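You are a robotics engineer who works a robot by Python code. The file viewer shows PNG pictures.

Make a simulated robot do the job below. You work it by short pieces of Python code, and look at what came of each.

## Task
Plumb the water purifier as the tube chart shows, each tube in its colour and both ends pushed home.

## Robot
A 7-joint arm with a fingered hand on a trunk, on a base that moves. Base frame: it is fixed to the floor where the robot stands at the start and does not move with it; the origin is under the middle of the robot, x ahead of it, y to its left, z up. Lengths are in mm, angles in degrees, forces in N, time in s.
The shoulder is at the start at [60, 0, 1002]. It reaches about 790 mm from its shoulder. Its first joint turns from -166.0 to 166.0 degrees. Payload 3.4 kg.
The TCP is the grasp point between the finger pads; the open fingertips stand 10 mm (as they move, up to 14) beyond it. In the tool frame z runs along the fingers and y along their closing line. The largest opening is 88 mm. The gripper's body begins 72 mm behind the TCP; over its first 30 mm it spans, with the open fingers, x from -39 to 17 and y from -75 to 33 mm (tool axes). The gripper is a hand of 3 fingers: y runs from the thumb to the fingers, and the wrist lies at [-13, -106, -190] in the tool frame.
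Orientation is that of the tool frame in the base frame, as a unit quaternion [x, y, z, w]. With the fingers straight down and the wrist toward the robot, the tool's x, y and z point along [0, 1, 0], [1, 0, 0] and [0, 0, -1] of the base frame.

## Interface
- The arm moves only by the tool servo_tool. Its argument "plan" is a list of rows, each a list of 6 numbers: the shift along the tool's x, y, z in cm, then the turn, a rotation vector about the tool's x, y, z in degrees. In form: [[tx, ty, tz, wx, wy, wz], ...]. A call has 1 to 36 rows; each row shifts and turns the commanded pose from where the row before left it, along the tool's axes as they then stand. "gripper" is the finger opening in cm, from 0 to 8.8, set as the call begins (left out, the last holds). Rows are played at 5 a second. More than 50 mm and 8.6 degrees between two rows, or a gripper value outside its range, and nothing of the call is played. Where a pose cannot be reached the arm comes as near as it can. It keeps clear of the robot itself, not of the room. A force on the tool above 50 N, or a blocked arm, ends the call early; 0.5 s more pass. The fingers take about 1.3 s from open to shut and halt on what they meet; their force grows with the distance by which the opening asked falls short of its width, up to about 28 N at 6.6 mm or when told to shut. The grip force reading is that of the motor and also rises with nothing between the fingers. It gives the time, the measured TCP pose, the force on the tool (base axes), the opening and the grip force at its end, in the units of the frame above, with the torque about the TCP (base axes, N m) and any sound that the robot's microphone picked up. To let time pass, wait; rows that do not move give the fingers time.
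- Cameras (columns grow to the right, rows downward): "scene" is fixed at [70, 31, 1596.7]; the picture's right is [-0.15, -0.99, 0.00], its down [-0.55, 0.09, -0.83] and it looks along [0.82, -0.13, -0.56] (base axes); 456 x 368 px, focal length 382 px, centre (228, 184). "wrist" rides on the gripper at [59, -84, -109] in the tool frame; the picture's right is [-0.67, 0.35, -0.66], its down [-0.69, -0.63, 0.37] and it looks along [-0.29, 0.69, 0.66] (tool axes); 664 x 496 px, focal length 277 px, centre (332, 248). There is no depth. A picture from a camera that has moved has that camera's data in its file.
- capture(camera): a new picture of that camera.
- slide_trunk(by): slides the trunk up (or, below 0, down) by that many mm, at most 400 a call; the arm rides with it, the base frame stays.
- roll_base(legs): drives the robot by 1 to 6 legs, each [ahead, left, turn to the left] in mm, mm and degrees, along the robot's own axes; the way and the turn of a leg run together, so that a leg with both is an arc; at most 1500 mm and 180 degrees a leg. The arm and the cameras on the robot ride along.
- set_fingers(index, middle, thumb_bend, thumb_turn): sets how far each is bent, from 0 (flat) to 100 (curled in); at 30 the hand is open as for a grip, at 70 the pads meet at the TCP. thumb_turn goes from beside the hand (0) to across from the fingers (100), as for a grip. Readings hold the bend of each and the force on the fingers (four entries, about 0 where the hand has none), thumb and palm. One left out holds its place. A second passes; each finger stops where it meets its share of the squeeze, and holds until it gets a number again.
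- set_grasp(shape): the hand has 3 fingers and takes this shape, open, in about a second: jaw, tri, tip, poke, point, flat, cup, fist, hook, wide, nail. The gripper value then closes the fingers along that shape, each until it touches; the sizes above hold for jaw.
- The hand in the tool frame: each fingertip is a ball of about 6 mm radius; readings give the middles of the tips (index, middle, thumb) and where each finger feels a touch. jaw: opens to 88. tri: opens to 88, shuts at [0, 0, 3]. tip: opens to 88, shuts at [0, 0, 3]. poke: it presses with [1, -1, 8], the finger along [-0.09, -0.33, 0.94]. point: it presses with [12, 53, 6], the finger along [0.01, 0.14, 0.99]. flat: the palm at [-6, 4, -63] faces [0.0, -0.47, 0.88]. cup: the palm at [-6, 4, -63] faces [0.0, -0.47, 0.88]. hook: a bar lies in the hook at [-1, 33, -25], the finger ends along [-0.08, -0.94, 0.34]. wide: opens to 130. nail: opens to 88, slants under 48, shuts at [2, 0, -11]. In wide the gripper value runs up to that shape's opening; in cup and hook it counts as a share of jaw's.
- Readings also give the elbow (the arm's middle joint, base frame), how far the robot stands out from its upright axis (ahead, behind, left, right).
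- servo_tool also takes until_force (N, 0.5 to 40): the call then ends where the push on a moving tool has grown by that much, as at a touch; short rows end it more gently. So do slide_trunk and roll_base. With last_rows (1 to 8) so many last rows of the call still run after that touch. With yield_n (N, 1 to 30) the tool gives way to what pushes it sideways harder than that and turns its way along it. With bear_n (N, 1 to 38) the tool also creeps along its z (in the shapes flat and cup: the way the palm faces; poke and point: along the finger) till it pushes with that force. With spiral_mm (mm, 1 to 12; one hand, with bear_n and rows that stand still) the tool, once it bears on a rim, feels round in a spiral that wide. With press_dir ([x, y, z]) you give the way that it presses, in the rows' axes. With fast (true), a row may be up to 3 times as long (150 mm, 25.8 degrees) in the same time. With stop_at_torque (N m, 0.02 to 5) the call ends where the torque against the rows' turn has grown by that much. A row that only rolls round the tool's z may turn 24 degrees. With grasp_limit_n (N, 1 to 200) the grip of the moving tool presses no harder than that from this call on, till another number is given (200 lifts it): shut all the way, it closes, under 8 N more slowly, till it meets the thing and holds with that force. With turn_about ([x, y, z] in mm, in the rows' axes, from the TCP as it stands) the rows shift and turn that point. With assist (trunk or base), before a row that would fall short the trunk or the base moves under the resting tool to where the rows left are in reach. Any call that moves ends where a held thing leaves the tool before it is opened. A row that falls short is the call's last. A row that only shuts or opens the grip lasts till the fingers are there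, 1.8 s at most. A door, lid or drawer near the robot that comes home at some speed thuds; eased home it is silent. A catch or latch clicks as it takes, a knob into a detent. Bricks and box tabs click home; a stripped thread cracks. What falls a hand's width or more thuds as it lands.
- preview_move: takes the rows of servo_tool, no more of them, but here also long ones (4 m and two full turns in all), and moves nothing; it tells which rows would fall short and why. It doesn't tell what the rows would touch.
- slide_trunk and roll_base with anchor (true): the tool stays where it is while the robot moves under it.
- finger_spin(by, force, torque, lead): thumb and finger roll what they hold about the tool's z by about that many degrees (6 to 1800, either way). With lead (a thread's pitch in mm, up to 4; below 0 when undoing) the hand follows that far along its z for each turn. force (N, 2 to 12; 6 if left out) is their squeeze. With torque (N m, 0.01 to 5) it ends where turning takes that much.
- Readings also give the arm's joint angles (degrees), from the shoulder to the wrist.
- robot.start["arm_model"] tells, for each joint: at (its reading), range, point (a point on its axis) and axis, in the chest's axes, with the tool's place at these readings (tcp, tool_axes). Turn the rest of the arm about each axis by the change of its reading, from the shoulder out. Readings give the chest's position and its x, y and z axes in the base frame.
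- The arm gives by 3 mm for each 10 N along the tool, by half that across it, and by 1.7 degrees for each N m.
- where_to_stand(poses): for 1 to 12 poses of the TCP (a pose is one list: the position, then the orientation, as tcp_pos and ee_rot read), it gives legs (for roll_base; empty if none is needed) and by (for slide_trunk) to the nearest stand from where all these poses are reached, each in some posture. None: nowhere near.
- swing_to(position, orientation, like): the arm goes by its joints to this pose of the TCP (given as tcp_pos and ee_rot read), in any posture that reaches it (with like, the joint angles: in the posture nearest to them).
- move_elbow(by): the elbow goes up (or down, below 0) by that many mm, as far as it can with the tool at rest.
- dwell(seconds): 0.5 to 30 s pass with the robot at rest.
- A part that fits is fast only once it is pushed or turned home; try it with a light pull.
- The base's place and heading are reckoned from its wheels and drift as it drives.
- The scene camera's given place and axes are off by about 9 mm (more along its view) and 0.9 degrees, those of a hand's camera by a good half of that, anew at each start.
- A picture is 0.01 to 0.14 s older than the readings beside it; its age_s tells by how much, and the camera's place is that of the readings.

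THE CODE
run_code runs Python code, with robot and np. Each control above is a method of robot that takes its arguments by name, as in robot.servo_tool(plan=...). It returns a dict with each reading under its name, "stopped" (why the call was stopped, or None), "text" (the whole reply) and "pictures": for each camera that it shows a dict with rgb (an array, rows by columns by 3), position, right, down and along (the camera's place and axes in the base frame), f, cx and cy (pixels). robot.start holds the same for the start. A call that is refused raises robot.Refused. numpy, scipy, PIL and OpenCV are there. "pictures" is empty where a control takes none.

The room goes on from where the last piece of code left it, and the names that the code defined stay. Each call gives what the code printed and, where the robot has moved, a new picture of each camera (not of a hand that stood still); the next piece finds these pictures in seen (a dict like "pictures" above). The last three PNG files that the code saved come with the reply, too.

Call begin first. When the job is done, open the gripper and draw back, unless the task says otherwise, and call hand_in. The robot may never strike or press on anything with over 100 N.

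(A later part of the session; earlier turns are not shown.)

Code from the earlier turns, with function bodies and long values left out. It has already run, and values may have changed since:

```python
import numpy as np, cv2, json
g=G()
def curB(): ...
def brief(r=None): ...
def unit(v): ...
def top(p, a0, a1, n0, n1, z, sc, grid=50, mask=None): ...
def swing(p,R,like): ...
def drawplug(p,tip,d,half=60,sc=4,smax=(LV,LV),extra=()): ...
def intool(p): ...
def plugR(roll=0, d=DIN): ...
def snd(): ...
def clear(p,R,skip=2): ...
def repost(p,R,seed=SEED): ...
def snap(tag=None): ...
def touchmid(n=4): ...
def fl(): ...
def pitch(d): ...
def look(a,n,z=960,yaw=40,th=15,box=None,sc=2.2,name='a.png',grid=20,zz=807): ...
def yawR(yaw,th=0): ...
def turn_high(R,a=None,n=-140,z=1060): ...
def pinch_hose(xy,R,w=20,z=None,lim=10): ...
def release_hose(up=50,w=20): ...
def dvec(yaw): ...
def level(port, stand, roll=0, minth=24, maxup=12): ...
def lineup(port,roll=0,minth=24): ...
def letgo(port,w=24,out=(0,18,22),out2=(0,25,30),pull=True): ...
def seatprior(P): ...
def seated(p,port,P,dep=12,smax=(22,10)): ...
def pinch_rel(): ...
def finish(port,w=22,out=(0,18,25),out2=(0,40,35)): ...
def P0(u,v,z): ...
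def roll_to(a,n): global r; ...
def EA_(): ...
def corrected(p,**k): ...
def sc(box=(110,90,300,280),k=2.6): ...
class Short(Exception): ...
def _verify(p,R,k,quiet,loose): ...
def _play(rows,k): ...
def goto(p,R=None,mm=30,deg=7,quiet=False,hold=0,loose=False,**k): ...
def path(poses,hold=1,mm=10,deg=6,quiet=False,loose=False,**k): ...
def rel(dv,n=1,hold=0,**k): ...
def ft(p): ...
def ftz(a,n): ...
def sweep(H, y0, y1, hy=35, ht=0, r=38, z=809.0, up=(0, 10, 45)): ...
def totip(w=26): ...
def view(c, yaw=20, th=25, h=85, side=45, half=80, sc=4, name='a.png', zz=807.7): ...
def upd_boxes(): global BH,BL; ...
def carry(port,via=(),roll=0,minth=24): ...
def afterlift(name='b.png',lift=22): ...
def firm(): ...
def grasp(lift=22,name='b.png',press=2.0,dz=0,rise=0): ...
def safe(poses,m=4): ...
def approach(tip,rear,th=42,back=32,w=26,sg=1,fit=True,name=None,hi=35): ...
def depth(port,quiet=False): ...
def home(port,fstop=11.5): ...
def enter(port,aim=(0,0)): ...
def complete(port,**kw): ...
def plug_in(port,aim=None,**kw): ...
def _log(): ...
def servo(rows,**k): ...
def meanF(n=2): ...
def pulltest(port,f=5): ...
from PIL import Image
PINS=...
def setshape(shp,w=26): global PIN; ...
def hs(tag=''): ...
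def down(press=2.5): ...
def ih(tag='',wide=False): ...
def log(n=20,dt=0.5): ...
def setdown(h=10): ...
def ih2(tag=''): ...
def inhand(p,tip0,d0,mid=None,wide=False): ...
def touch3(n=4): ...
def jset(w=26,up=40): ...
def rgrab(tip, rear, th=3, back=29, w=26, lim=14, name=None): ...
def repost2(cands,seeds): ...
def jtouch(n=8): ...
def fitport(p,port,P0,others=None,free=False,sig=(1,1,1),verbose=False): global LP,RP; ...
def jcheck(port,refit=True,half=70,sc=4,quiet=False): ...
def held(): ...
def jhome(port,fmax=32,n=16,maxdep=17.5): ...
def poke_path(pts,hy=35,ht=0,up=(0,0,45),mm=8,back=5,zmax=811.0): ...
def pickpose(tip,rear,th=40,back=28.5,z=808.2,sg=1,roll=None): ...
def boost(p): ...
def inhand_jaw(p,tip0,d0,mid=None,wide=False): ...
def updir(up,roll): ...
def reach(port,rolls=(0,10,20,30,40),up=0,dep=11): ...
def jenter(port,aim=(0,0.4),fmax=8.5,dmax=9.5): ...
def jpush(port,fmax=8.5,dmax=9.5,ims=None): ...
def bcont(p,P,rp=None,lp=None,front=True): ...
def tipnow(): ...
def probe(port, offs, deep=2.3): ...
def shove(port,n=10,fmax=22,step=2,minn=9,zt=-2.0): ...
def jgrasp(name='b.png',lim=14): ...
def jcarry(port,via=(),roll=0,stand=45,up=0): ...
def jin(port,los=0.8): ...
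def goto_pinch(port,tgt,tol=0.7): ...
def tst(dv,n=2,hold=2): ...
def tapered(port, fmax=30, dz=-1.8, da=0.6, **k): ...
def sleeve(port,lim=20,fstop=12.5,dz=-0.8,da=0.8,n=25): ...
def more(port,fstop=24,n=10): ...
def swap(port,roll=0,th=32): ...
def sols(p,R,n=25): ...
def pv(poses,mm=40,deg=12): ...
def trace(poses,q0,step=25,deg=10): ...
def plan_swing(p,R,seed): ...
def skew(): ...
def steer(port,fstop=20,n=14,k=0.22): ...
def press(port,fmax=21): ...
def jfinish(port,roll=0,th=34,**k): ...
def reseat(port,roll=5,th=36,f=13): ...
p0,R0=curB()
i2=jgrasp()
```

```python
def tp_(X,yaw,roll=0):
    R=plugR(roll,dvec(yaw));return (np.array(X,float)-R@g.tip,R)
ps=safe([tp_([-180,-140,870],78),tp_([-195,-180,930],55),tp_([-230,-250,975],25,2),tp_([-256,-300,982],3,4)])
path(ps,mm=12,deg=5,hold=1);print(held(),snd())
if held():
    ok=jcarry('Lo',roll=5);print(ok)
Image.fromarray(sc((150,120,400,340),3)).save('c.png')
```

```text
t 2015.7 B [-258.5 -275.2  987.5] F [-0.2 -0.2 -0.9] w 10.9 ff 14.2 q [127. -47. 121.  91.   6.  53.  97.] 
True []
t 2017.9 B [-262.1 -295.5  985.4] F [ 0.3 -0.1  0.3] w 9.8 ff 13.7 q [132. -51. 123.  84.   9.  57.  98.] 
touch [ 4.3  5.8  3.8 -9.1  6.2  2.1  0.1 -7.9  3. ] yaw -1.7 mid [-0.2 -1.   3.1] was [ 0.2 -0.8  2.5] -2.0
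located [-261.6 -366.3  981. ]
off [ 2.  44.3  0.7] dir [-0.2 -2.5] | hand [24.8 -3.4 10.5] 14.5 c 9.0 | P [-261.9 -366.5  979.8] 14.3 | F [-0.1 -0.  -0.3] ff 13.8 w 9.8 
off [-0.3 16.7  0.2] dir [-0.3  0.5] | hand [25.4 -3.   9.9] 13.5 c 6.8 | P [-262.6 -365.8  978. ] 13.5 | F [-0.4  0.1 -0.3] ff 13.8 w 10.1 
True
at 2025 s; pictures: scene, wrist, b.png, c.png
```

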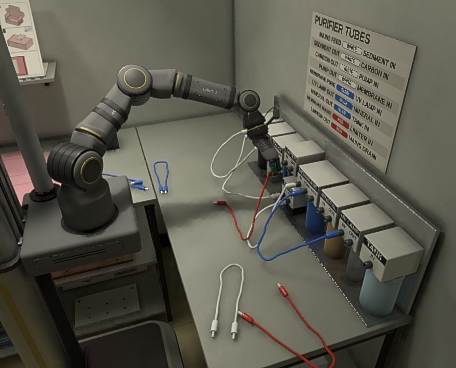

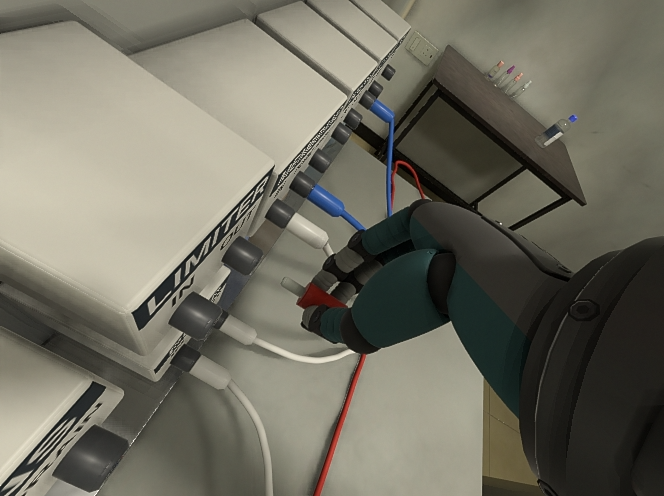

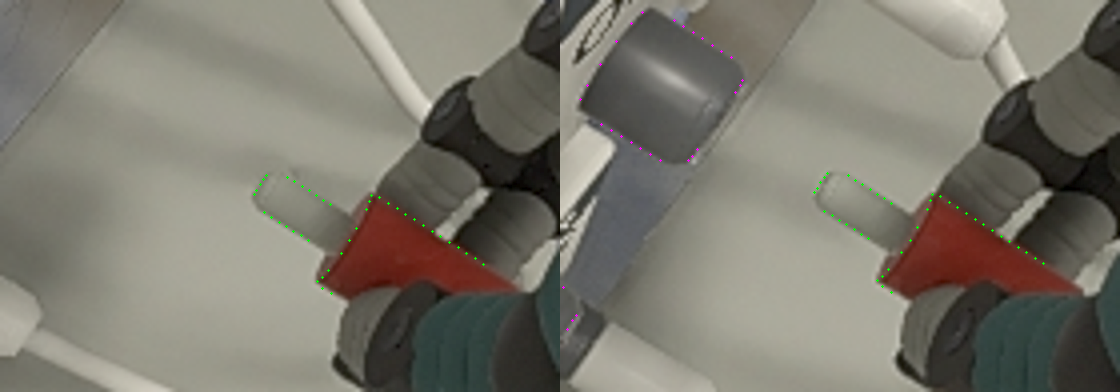

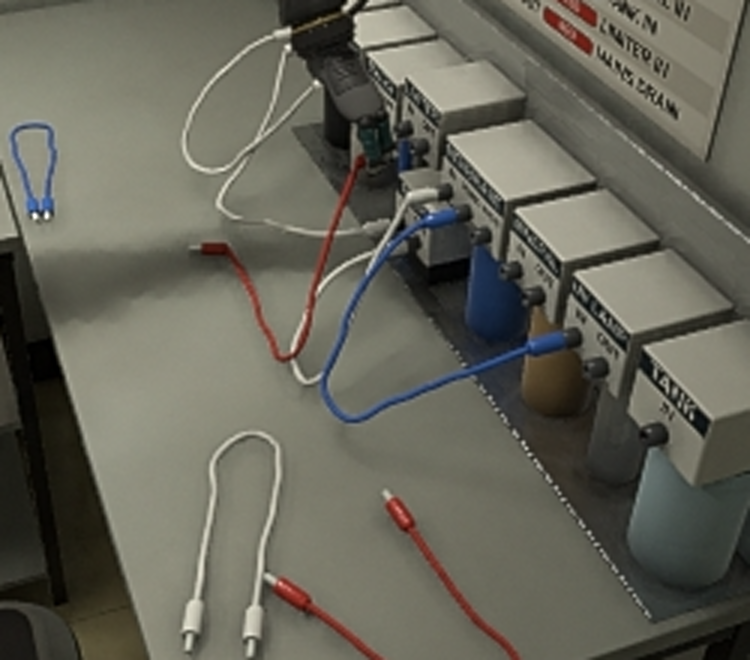

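```python
ok=jin('Lo');print(ok,g.dep)
```

```text
off [0.2 6.6 1.5] dir [-0.8  2.1] | hand [25.8 -2.9  9.3] 11.9 c 3.7 | P [-263.5 -366.8  978. ] 6.3 | F [-1.1  0.1  0. ] ff 14.6 w 10.2 
off [0.  3.8 0.3] dir [-0.9  0.7] | hand [25.5 -2.9  9.9] 13.4 c 3.4 | P [-263.7 -367.   977.8] 7.2 | F [-1.3  0.3  0. ] ff 14.2 w 10.1 
off [0.5 3.  0.9] dir [-0.7  1. ] | hand [25.6 -2.9  9.8] 13.1 c 3.6 | P [-262.2 -367.   978.2] 5.0 | F [-0.5 -0.4 -0.8] ff 13.8 w 10.1 
off [ 0.4 -0.   0.5] dir [-0.7  1. ] | hand [25.6 -2.9  9.8] 13.1 c 0 | P [-261.9 -365.8  979. ] 4.3 | F [-0.1 -0.1 -0.8] ff 14.1 w 11.9 
off [ 0.2 -1.2  0. ] dir [-0.7  1. ] | hand [25.6 -2.9  9.8] 13.1 c 0 | P [-262.3 -365.9  977.6] 5.4 | F [0.1 0.9 0.1] ff 14.2 w 11.9 
off [-0.  -1.6  0.2] dir [-0.7  0.9] | hand [25.6 -2.9  9.8] 13.1 c 0 | P [-262.4 -365.6  977.6] 4.5 | F [-1.   4.4 -0. ] ff 14.0 w 11.9 
on the rim?
probe (np.float64(0.8001572389616655), np.float64(1.4999161286342793)) tip [-261.  -368.2  979. ] in by 1.0 F [-0.1  2.8  0.5] w 12.0 14.2
probe (np.float64(-0.8001572389616655), np.float64(-1.4999161286342793)) tip [-263.4 -366.6  976.1] in by -0.7 F [-0.4  3.4 -0.3] w 12.0 14.0
probe (np.float64(1.600314477923331), np.float64(2.9998322572685585)) tip [-261.8 -369.7  981.4] in by 2.4 F [ 0.6  1.1 -0.1] w 11.6 14.0
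probe (np.float64(1.600314477923331), np.float64(2.9998322572685585))
off [ 0.8 -3.3  2.9] dir [-0.7  1. ] | hand [25.6 -2.9  9.8] 13.1 c 0 | P [-262.6 -366.3  978.5] 4.1 | F [ 0.6  1.1 -0.1] ff 14.0 w 11.6 
off [ 0.5 -3.6  2.8] dir [-0.7  1. ] | hand [25.6 -2.9  9.8] 13.1 c 0 | P [-262.6 -366.4  978.5] 3.7 | F [1.  1.3 0.4] ff 14.1 w 11.6 
off [ 0.2 -4.7  3.6] dir [-0.7  0.9] | hand [25.6 -2.9  9.8] 13.1 c 0 | P [-261.9 -364.7  978.6] 3.7 | F [0.1 2.8 0.7] ff 14.1 w 11.4 
off [ 0.2 -5.6  3.2] dir [-0.9  0.8] | hand [25.6 -2.9  9.8] 13.1 c 0 | P [-262.6 -366.4  978.5] 3.4 | F [0.  3.8 0.3] ff 13.9 w 10.5 
off [ 0.2 -7.4  3.3] dir [-0.7  0.9] | hand [25.6 -2.9  9.8] 13.1 c 0 | P [-263.  -366.2  978.2] 3.4 | F [0.  3.7 0.4] ff 13.8 w 10.6 
off [ 0.4 -8.3  3.5] dir [-0.7  0.9] | hand [25.6 -2.9  9.8] 13.1 c 0 | P [-262.1 -366.4  979. ] 2.4 | F [0.3 4.1 0.5] ff 14.3 w 10.6 
off [ 1.  -9.2  3.6] dir [-0.7  0.9] | hand [25.6 -2.9  9.8] 13.1 c 0 | P [-263.  -366.4  979.1] 2.9 | F [-0.1  6.3  0.3] ff 14.4 w 10.4 
off [ 0.4 -9.9  3.5] dir [-0.7  0.8] | hand [25.6 -2.9  9.8] 13.1 c 0 | P [-260.8 -366.2  978.4] 2.8 | F [0.9 8.4 0.3] ff 14.4 w 10.2 
off [  0.3 -10.6   3.4] dir [-0.8  0.8] | hand [25.6 -2.9  9.8] 13.1 c 0 | P [-263.6 -366.6  978.6] 3.7 | F [ 0.6 10.  -0.4] ff 13.7 w 10.2 
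True 10.569090820665963
at 2054 s; pictures: scene, wrist, a.png
```

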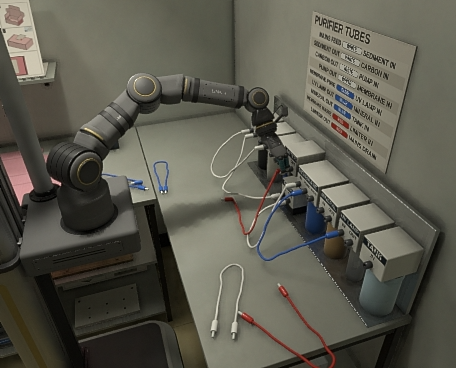

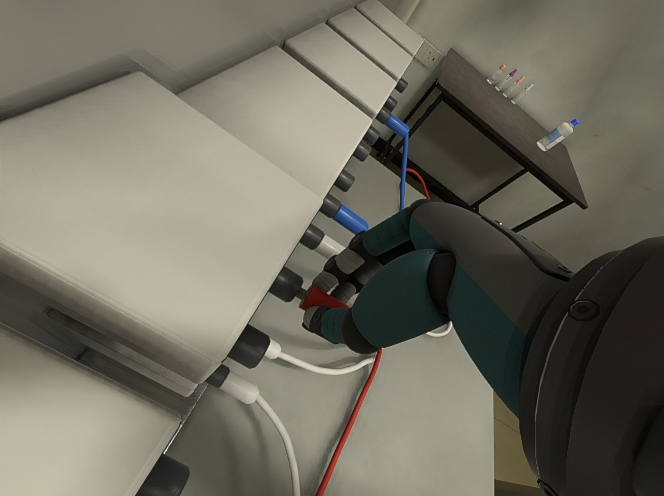

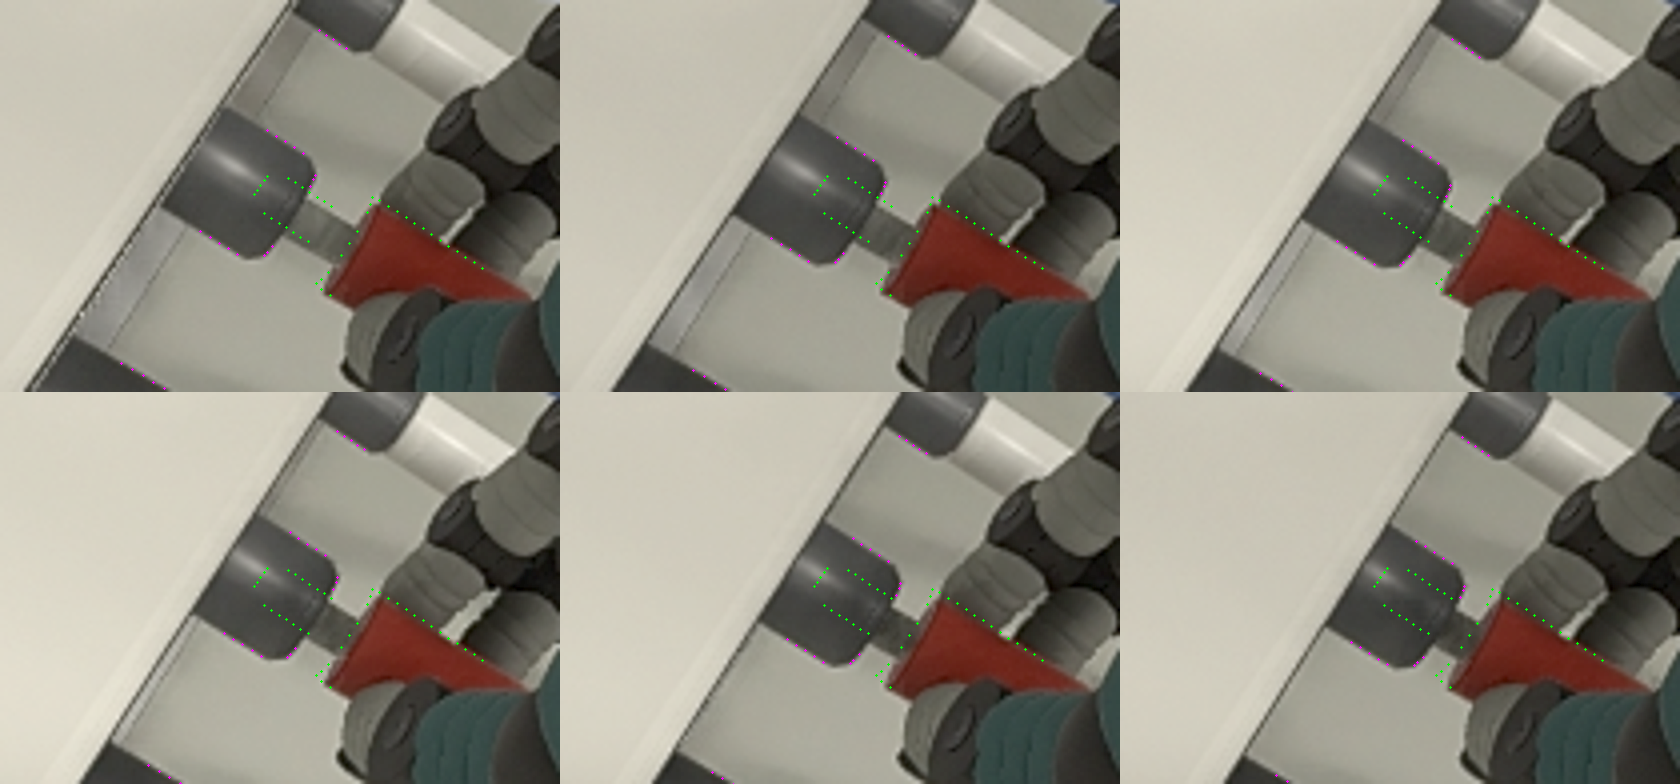

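```python
ok=jfinish('Lo',roll=5,th=34)
```

```text
seat [ 0.2 -7.4 -0.1] [  0.9 -57.3   0. ] 6.7
clear (23.4, 2, 28) (20.9, 3, 13)
pinch at [ 1.4 24.6 -0.5]
[-0.1 -0.7 -0.1]
   depth 7.3 lat [ 0.  -0.1] dir [ 0.1 -0.7] c 6.8 F [-0.1 -0.7 -0.1] w 10.6 20.0 
  dep 7.4 skew 1.0 dir [1.5 0.8] F [0.3 1.4 0. ] pinch [ 1.2 23.7 -0.6] w 10.6 19.7 
  dep 7.7 skew 1.7 dir [2.8 1.6] F [ 0.6  4.6 -0.2] pinch [ 0.8 22.9 -0.5] w 10.6 20.3 
  dep 7.8 skew 1.9 dir [2.9 1.3] F [-0.3  7.4 -0.1] pinch [ 1.  22.8 -0.1] w 10.6 20.6 
  dep 7.8 skew 1.6 dir [ 1.4 -0.7] F [-0.9  9.4  0. ] pinch [ 1.3 22.2  0.3] w 10.6 20.1 
   depth 8.2 lat [ 0.1 -0.1] dir [2.3 0.5] c 8.7 F [-0.7  9.5  0. ] w 10.2 28.0 
  dep 8.7 skew 1.6 dir [2.3 0.8] F [-0.3 11.2  0.2] pinch [ 1.3 21.2 -0.5] w 10.2 28.4 
  dep 8.9 skew 1.5 dir [1.8 0.3] F [-0.2 14.  -0.6] pinch [ 1.3 20.5 -0.8] w 10.2 27.8 
   ** 2072.9 heard: snap
  dep 13.2 skew 0.5 dir [1.8 2.2] F [ 0.2 10.4  0.2] pinch [ 2.4 17.7 -0.7] w 10.2 27.9 ['heard: snap']
  dep 13.2 skew 0.5 dir [1.6 1.9] F [-0.2 12.6  0.4] pinch [ 2.5 17.4 -0.5] w 10.2 27.8 
  dep 13.3 skew 0.4 dir [1.8 2.3] F [-0.6 16.7  0.1] pinch [ 2.3 16.6 -0.7] w 10.2 29.2 
snapped True
seat [  0.3 -13.1  -0.2] [  0.8 -57.3   1.7] 10.0
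DONE ['Mp', 'Ui', 'Po', 'Mi', 'Pi', 'Co', 'So', 'Ci', 'Lo']
at 2080 s; pictures: scene, wrist, a.png, b.png
```

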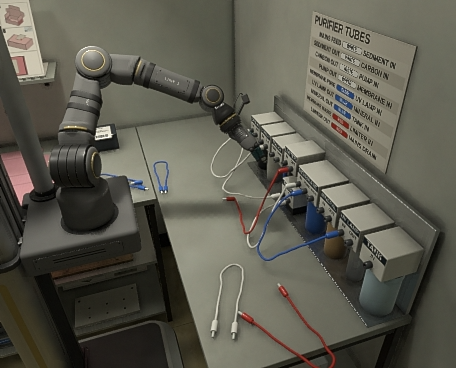

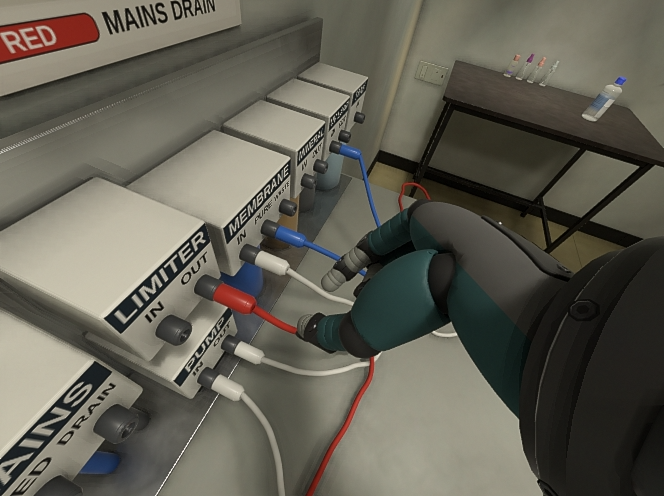

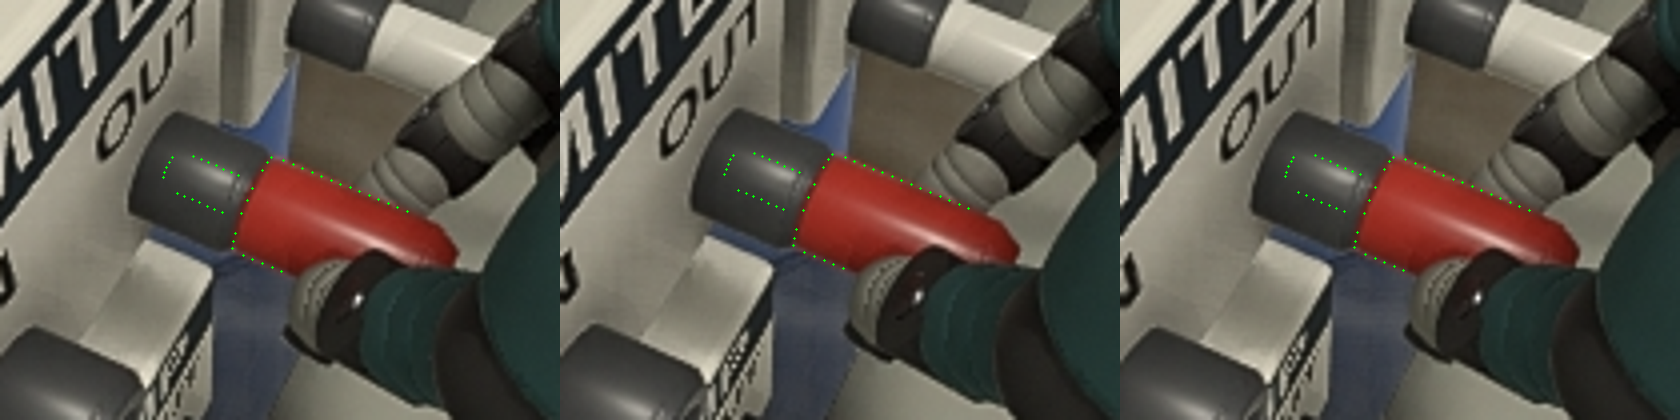

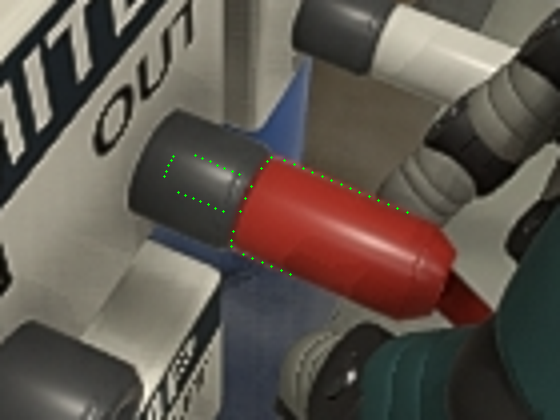

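```python
goto([-200,-200,1030],yawR(30,20),quiet=True)
setshape('jaw',26)
goto([-190,-190,980],yawR(80,13),hold=2)
p=snap();Image.fromarray(top(p,-330,-10,-350,-50,807.7,3,20)).save('a.png')
```

```text
t 2088.3 B [-192.6 -192.1  980.1] F [-0.2 -0.2  0.2] w 24.9 ff 0.1 q [144.  -5. 148. 133.  47.   5. -26.]
at 2088 s; pictures: scene, wrist, a.png
```

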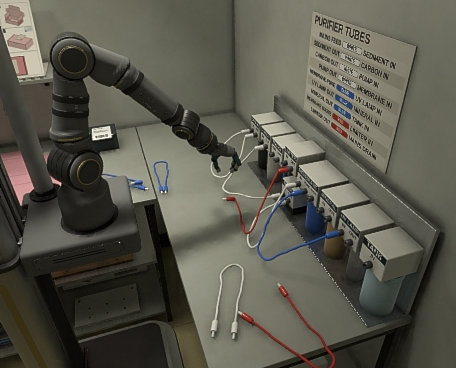

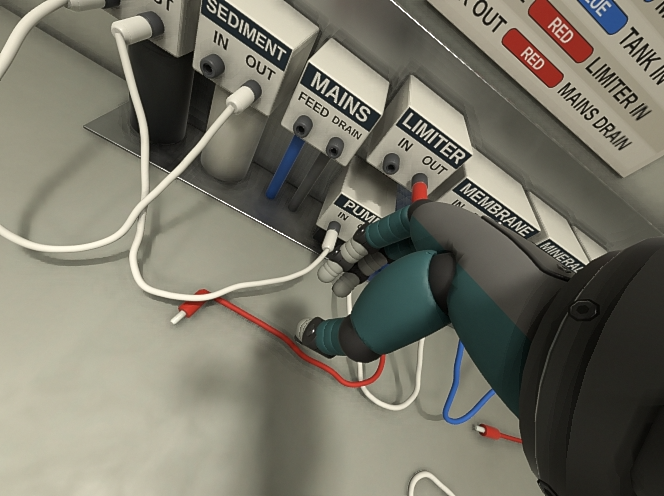

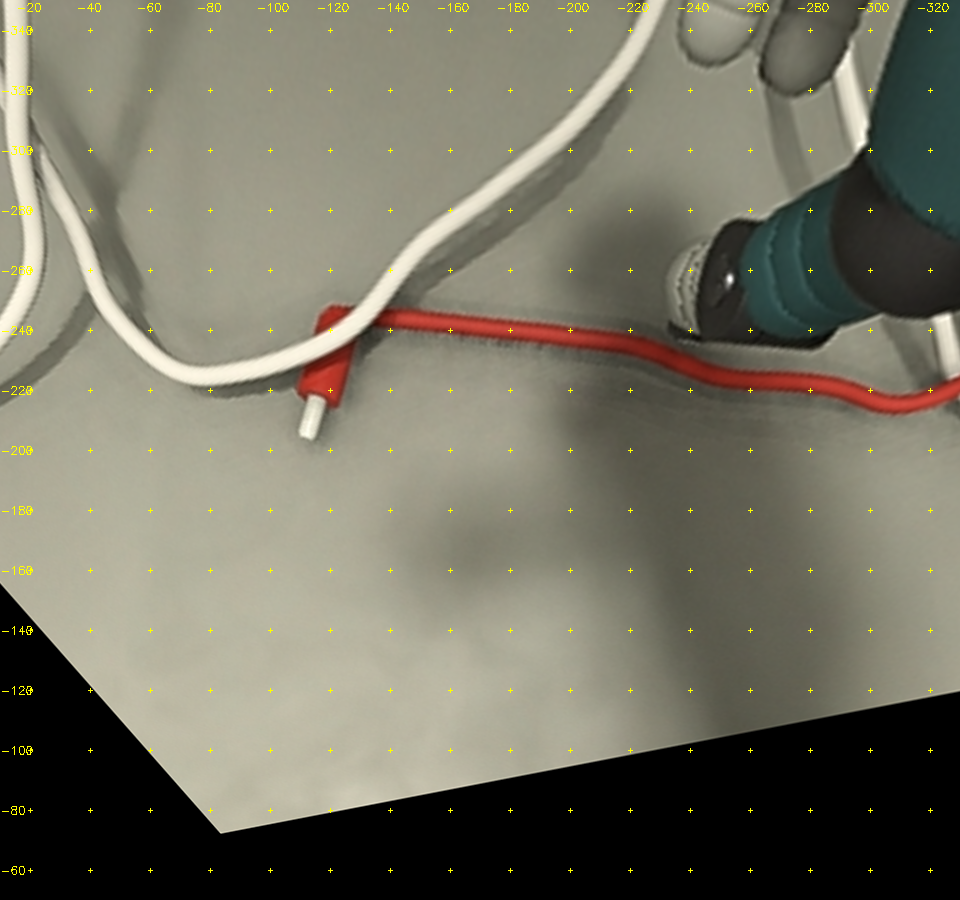

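```python
print(PINS)
goto([-180,-200,900],yawR(85,12),quiet=True)
setshape('tip',20)
R=yawR(85,12)
goto([-178,-238,860],R,hold=2)
p=snap();Image.fromarray(top(p,-240,-80,-300,-170,803.5,4,10)).save('a.png')
```

```text
{'tip': array([ 0. , -0.7,  3. ]), 'nail': array([  1.8,  -0.5, -11. ]), 'jaw': array([ 0. , -0.5,  3.2]), 'tri': array([ 0. , -0.5,  3. ])}
t 2093.7 B [-177.5 -235.4  857.7] F [0.6 0.2 0.3] w 20.6 ff 0.1 q [128. -50. 130. 120. 127.  32. -86.]
at 2094 s; pictures: scene, wrist, a.png
```

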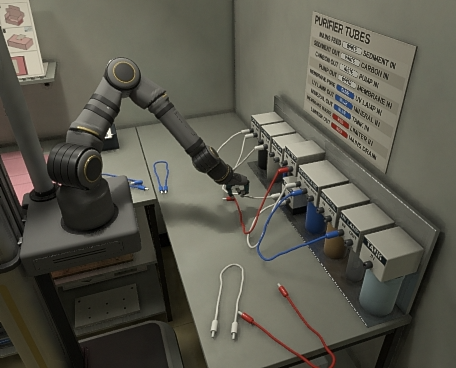

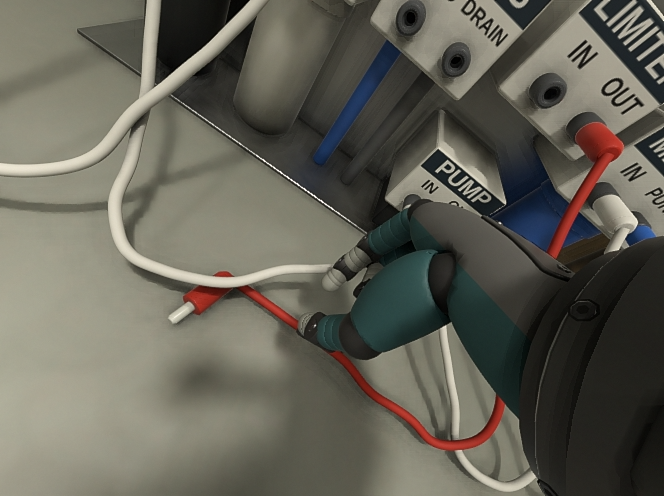

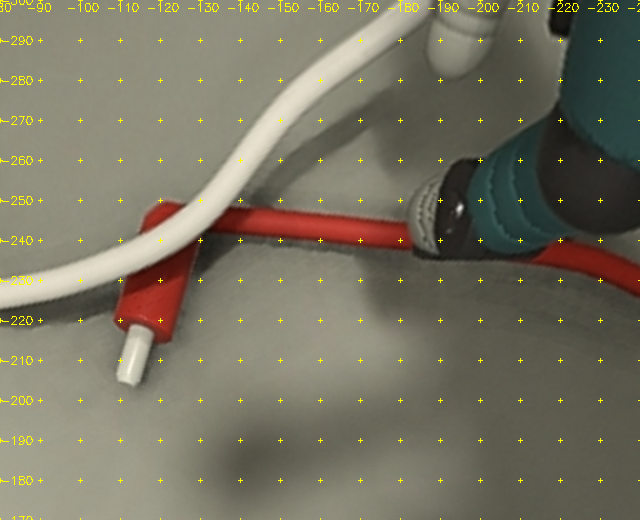

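```python
pinch_hose((-172,-240),R,w=20)
rel([0,0,3],1,1)
path([([-185,-205,812],R),([-180,-150,814],yawR(100,12))],mm=8,hold=2)
p=snap();Image.fromarray(top(p,-260,-60,-290,-90,807.7,4,20)).save('a.png')
```

```text
t 2097.4 B [-170.4 -241.2  809.6] F [ 0.5 -0.4  1.4] w 21.1 ff 0.0 q [126. -63. 129. 116. 135.  38. -83.] STOP:stopped in row 7: the force on the tool changed by as much as was asked; the commanded pose now lies on the row's line, as far along as the tool got
0.0 [0.1, 0.0, 0.0, 0.0, 4.3, 0.1]
t 2103.1 B [-180.1 -149.2  815.5] F [-0.2  0.  -0.3] w 0.0 ff 4.0 q [ 119.  -63.  125.  134.  139.   59. -102.]
at 2103 s; pictures: scene, wrist, a.png
```

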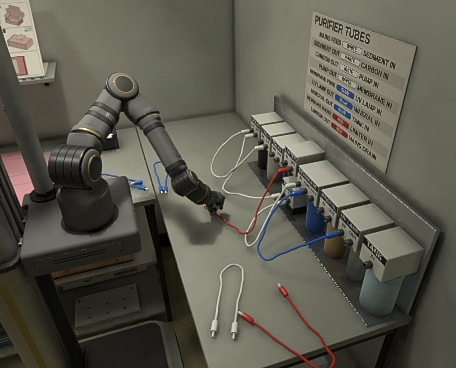

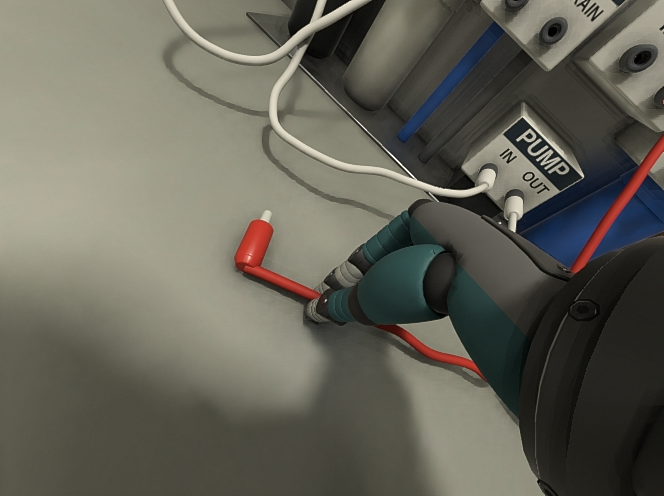

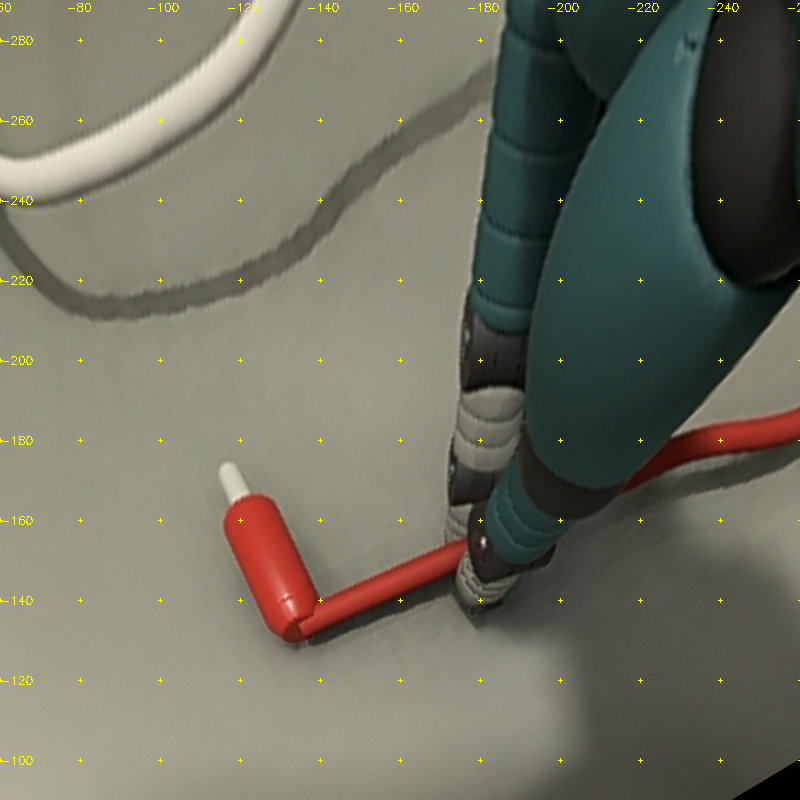

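```python
R2=yawR(100,12)
path([([-200,-135,812],R2),([-232,-128,810.5],R2)],mm=6,hold=2)
release_hose(up=70,w=20)
g.r=robot.dwell(seconds=2)
p=snap();Image.fromarray(top(p,-300,-80,-290,-70,807.7,4,20)).save('a.png');brief()
```

```text
t 2105.8 B [-231.4 -126.5  811.1] F [2.6 0.5 7. ] w 0.0 ff 10.3 q [ 127.  -66.  123.  138.  138.   69. -108.] 
t 2111.3 B [-230.  -128.   877.9] F [-0.   0.5  1.1] w 22.0 ff 0.0 q [ 118.  -56.  108.  142.  123.   66. -100.]
at 2111 s; pictures: scene, wrist, a.png
```

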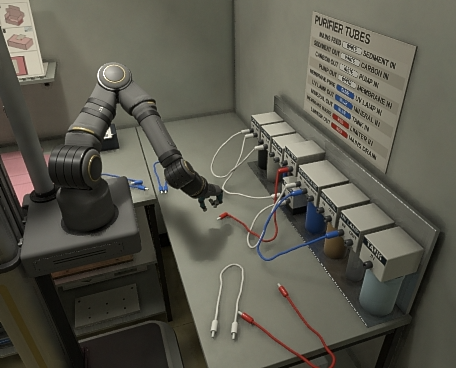

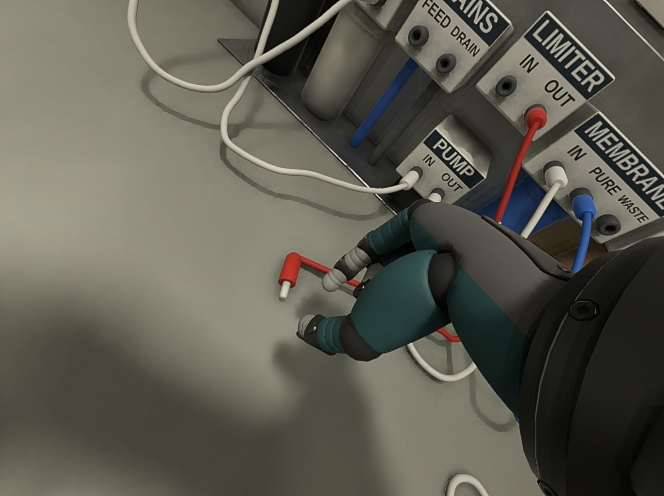

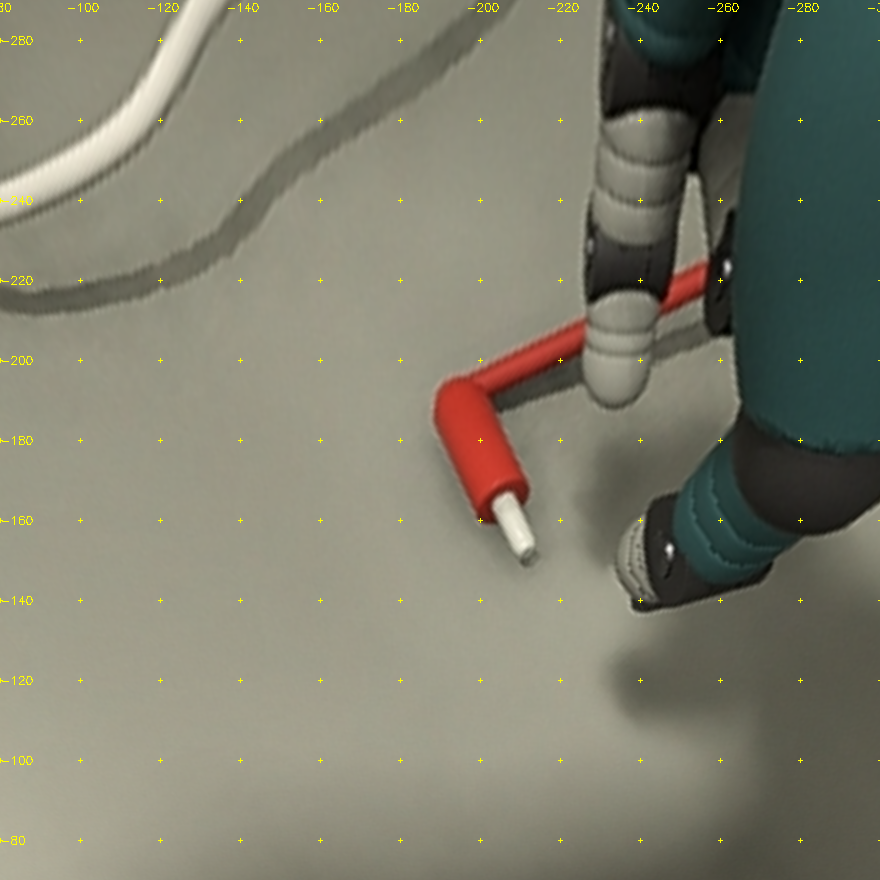

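```python
goto([-200,-170,960],yawR(80,12),quiet=True)
q,e,P=plan_swing([-170,-170,960],yawR(50,12),[110,-60,125,100,20,30,80]);print(P.round(0)[::4])
g.r=robot.dwell(seconds=8)
p=snap();Image.fromarray(top(p,-300,-80,-290,-70,807.7,4,20)).save('a.png');brief()
```

```text
[ 83. -30. 100. 134.   4.  13.  66.] 0.0 min [-206.1 -171.8  934.1] max [-170.  -129.9  962.2]
[[-202. -172.  962.]
 [-200. -144.  942.]
 [-204. -131.  934.]
 [-206. -133.  936.]
 [-196. -149.  946.]
 [-170. -170.  960.]]
t 2120.6 B [-201.2 -170.3  961.6] F [ 0.1 -0.3 -0.6] w 22.0 ff 0.1 q [ 94. -49.  89. 138. 104.  42. -59.]
at 2121 s; pictures: scene, wrist, a.png
```

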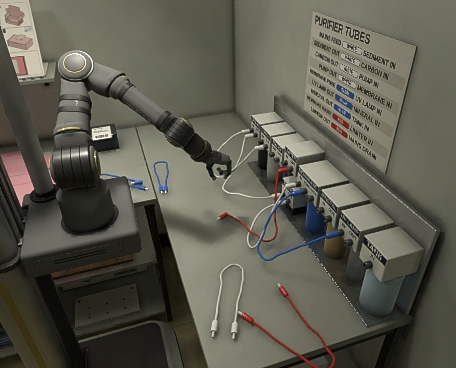

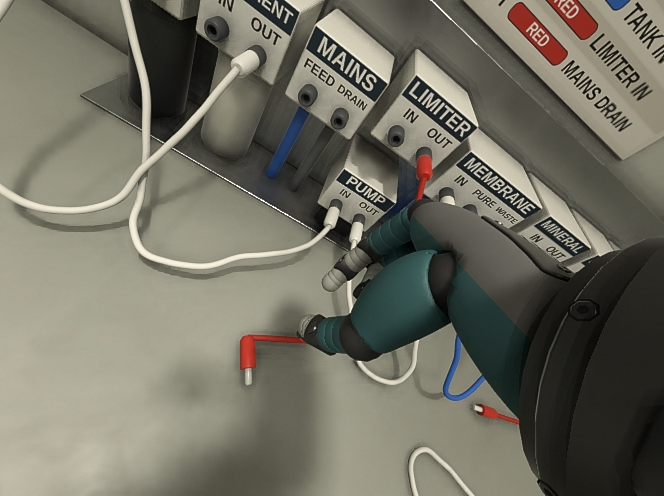

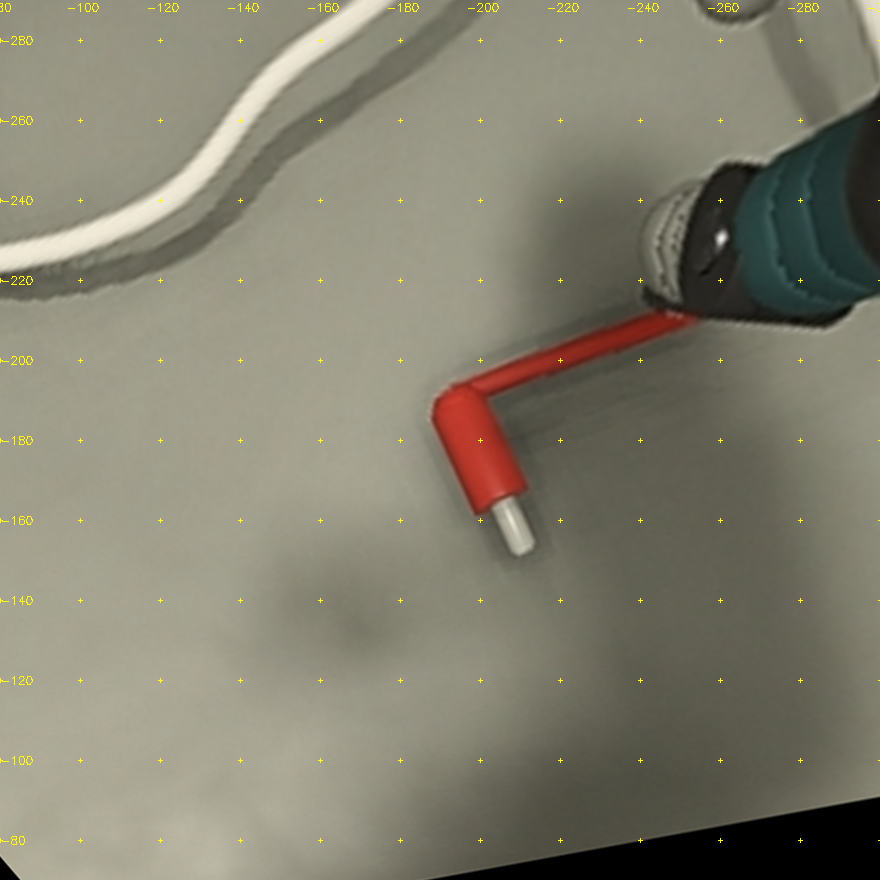

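```python
swing(np.array([-170,-170,960.]),yawR(50,12),q)
setshape('jaw',26)
tip=(-211,-151.5);rear=(-193,-192)
for th in (11,5,0):
    pp,Rp=pickpose(tip,rear,th,27);print(th,clear(pp,Rp),clear(pp+[0,0,35],Rp),pp+Rp@[-13,-106,-190])
pp,Rp=pickpose(tip,rear,8,27)
poses=[curB(),([-170,-170,930],yawR(100,8)),([-180,-170,900],yawR(150,8)),(pp+[0,0,35],Rp),(pp,Rp)]
Q,e,m,dq=trace(poses,g.r['joint angles']);print(e,m.round(0),dq);print(Q.round(0)[::3])
pv(poses[1:])
```

```text
t 2123.0 B [-169.1 -169.8  960.4] F [1.2 0.8 0.6] w 22.0 ff 0.0 q [ 83. -31. 100. 134.   8.  13.  62.] 
11 (20.7, 12, 33) (29.1, 12, 33) [-288.  -269.6  987.6]
5 (34.8, 5, 'table') (48.7, 12, 33) [-296.3 -251.6  991.7]
0 (35.0, 5, 'table') (64.8, 12, 33) [-303.2 -236.3  993.6]
0.0002482310505315642 [13.  6. 20. 10. 60. 15. 66.] 54.13219786631961
[[  83.  -30.  100.  134.    4.   13.   66.]
 [ 107.  -14.  119.  137.  -19.   -2.   54.]
 [ 106.  -35.  107.  135.  -73.  -37.   93.]
 [ 120.  -45.  111.  127.  -78.  -62.   75.]
 [ 132.  -54.  116.  115.  -85.  -78.   59.]
 [ 143.  -64.  122.   99.  -94.  -92.   43.]
 [ 150.  -73.  125.   81. -104. -100.   28.]]
every row is in reach
fingertips at the last pose, as now bent (base frame): [[1064.0, -74.0, 809.0], [1071.0, -86.0, 807.0], [1034.0, -100.0, 807.0]]
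at 2126 s; pictures: scene, wrist
```

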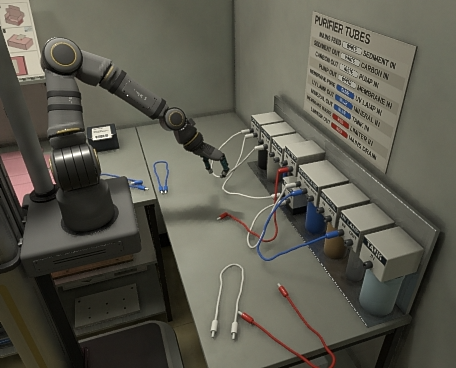

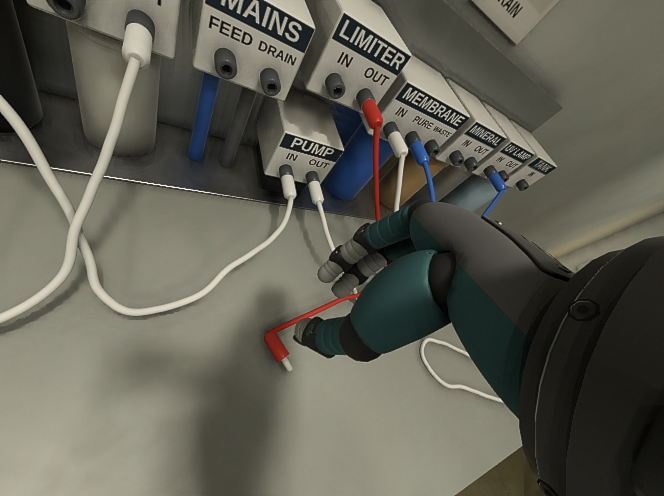

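```python
path(safe(poses[1:3]+[(pp+[10,20,60],Rp)]),mm=25,deg=7,hold=1)
im=approach(tip,rear,th=8,back=27,name='c.png')
```

```text
t 2131.8 B [-191.3 -157.9  870.5] F [-0.1  0.3  0. ] w 23.5 ff 0.1 q [ 146.  -66.  126.   89. -108.  -98.   28.] 
clear (30.5, 12, 33) (38.9, 12, 33)
t 2133.5 B [-199.4 -176.1  823.9] F [-0.6 -0.2  0. ] w 23.5 ff 0.1 q [ 152.  -73.  130.   80. -105.  -96.   28.] 
fit [-213.4 -152.   807.7] [-23.9  52.1  -0.1] 5.3
at 2134 s; pictures: scene, wrist, c.png
```

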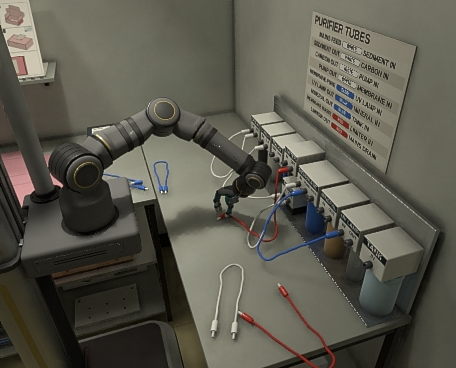

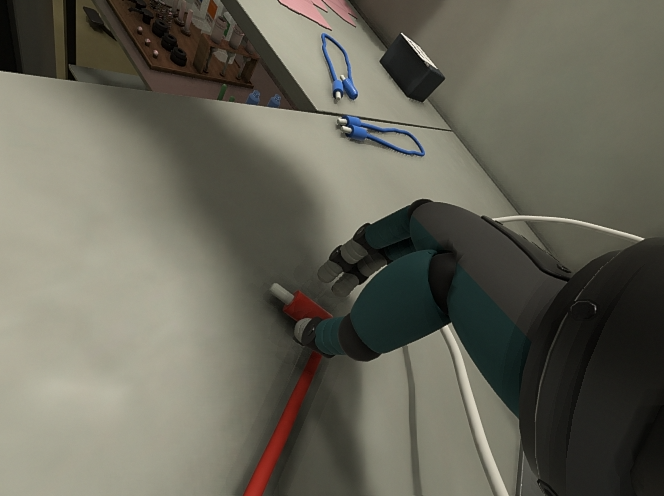

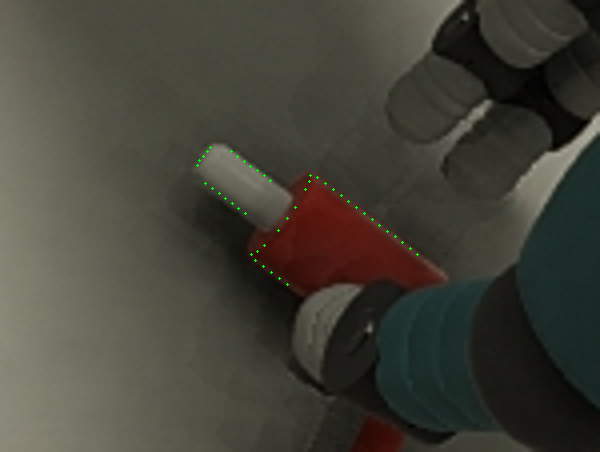

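```python
i2=jgrasp();print(i2)
if i2:
    reach('Dr',rolls=(0,5,10,20))
    ps=[tp_([-200,-150,845],200),tp_([-160,-165,875],150),tp_([-140,-190,900],100),tp_([-140,-230,930],50),tp_([-160,-300,960],3,5),tp_([-166,-378,960],0,5)]
    Q,e,m,dq=trace([curB()]+ps,g.r['joint angles']);print(e,m.round(0),dq);print(Q.round(0)[::2])
    pv(ps)
```

```text
[-0.6 -0.1  0.8] [810.  808.  808.6]
down t 2136.4 w 26.7 ff 0.1 [0.1, 0.0, 0.0, 0.0, 0.0] touch None tips [4.8, 18.7, 4.2] [-0.2, -19.9, 2.2] stopped in row 7: the force on the tool changed by as much as was asked; the commanded pose now lies on the row's line, as far along as the tool got
shut t 2138.9 w 8.1 ff 13.7 [9.0, 4.5, 0.1, 0.0, 13.5] touch [[5.0, 6.1, 3.9], [-10.2, 5.4, 3.5], [0.8, -9.4, 2.7]] tips [5.1, 9.1, 3.1] [0.4, -12.5, 2.6] 
on table: tip [25.4  5.   7.4] pitch 8.2 yaw 6.3 c 9.6
touch [ 5.2  6.2  4.1 -8.9  6.1  3.   0.1 -9.1  2.7] yaw 0.6 mid [ 0.1 -1.5  3.2] axis there [-0.4  2.2  3.6]
inhand [25.8  4.8  8.6] 10.3 c 24.8 w 8.1 ff 13.9
None
at 2142 s; pictures: scene, wrist, b.png
```

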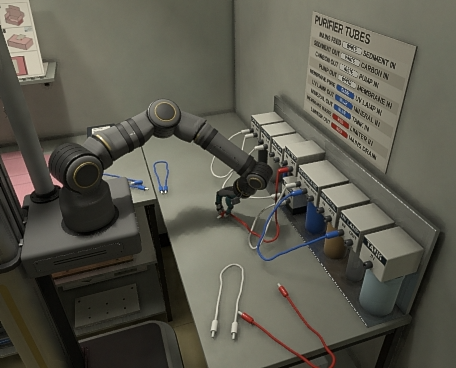

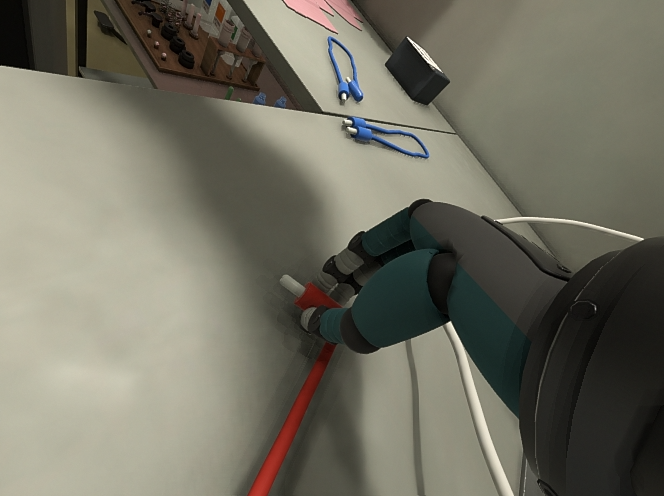

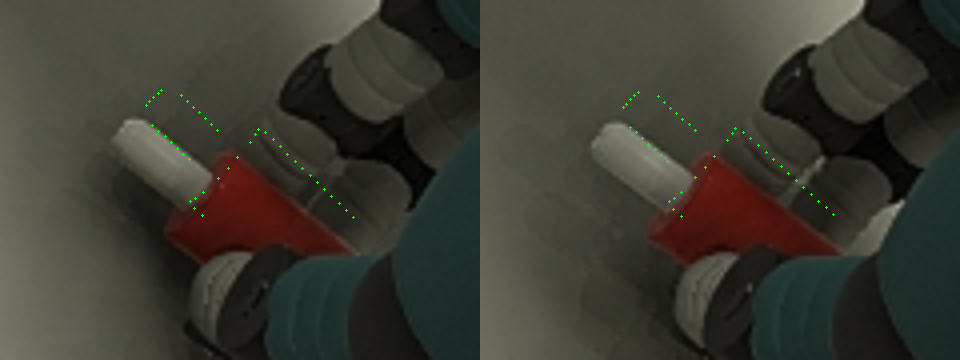

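```python
g.jmid=np.array([-0.4,-1.5,3.6]);g.mid=g.jmid;g.jyaw=0.01
p=snap();d0=unit([np.cos(np.radians(9)),0.01,np.sin(np.radians(9))])
g.tip,g.dir,c=inhand(p,np.array([25.6,-1.5,7.6]),d0);print(g.tip,pitch(g.dir),g.dir[1]*57.3,c)
Image.fromarray(drawplug(intool(p),g.tip,g.dir,half=60,smax=(20,4))).save('b.png')
reach('Dr',rolls=(0,5,10,20))
ps=[tp_([-200,-150,845],200),tp_([-160,-165,875],150),tp_([-140,-190,900],100),tp_([-140,-230,930],50),tp_([-160,-300,960],3,5),tp_([-166,-378,960],0,5)]
Q,e,m,dq=trace([curB()]+ps,g.r['joint angles']);print(e,m.round(0),dq);print(Q.round(0)[::2])
pv(ps)
```

```text
[26.3 -2.7  9. ] 10.1 -0.21698649005498016 8.898027366695748
Dr 0 0.0 [137. -75. 112.  46.  26.  79. 100.] (13.6, 3, 11) [ -62.3 -305.2 1149. ] 553.0
Dr 5 0.0 [137. -73. 112.  49.  30.  77.  98.] (12.6, 2, 13) [ -79.2 -305.2 1157.3] 548.0
Dr 10 0.0 [137. -71. 112.  52.  34.  76.  95.] (11.4, 2, 13) [ -96.7 -305.2 1164.1] 544.0
Dr 20 0.0 [138. -69. 112.  57.  44.  74.  89.] (8.8, 4, 13) [-133.3 -305.2 1173. ] 535.0
392.9053629578237 [13.  1. 21. 18. 58. 16.  1.] 26.715246401517675
[[ 151.  -76.  126.   78. -103.  -99.   27.]
 [ 145.  -70.  124.   84. -104.  -97.   35.]
 [ 143.  -67.  123.   92.  -97.  -93.   44.]
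 [ 140.  -63.  121.  100.  -89.  -87.   54.]
 [ 135.  -59.  119.  108.  -83.  -80.   63.]
 [ 129.  -55.  116.  117.  -77.  -71.   73.]
 [ 122.  -50.  114.  124.  -71.  -59.   83.]
 [ 114.  -45.  113.  128.  -68.  -44.   95.]
 [ 108.  -40.  113.  129.  -69.  -27.  111.]
 [ 100.  -43.  109.  127.  -90.  -17.  151.]
 [  90.  -82.   90.  122.  -92.  -48.  171.]
 [  96.  -83.   84.  111. -101.  -59.  171.]
 [ 105.  -83.   76.  100. -105.  -70.  171.]
 [ 115.  -83.   70.   87. -106.  -79.  171.]
 [ 127.  -83.   65.   69. -106.  -85.  171.]]
every row is in reach
fingertips at the last pose, as now bent (base frame): [[1104.0, -261.0, 961.0], [1101.0, -248.0, 958.0], [1125.0, -253.0, 962.0]]
at 2142 s; pictures: scene, wrist, b.png
```

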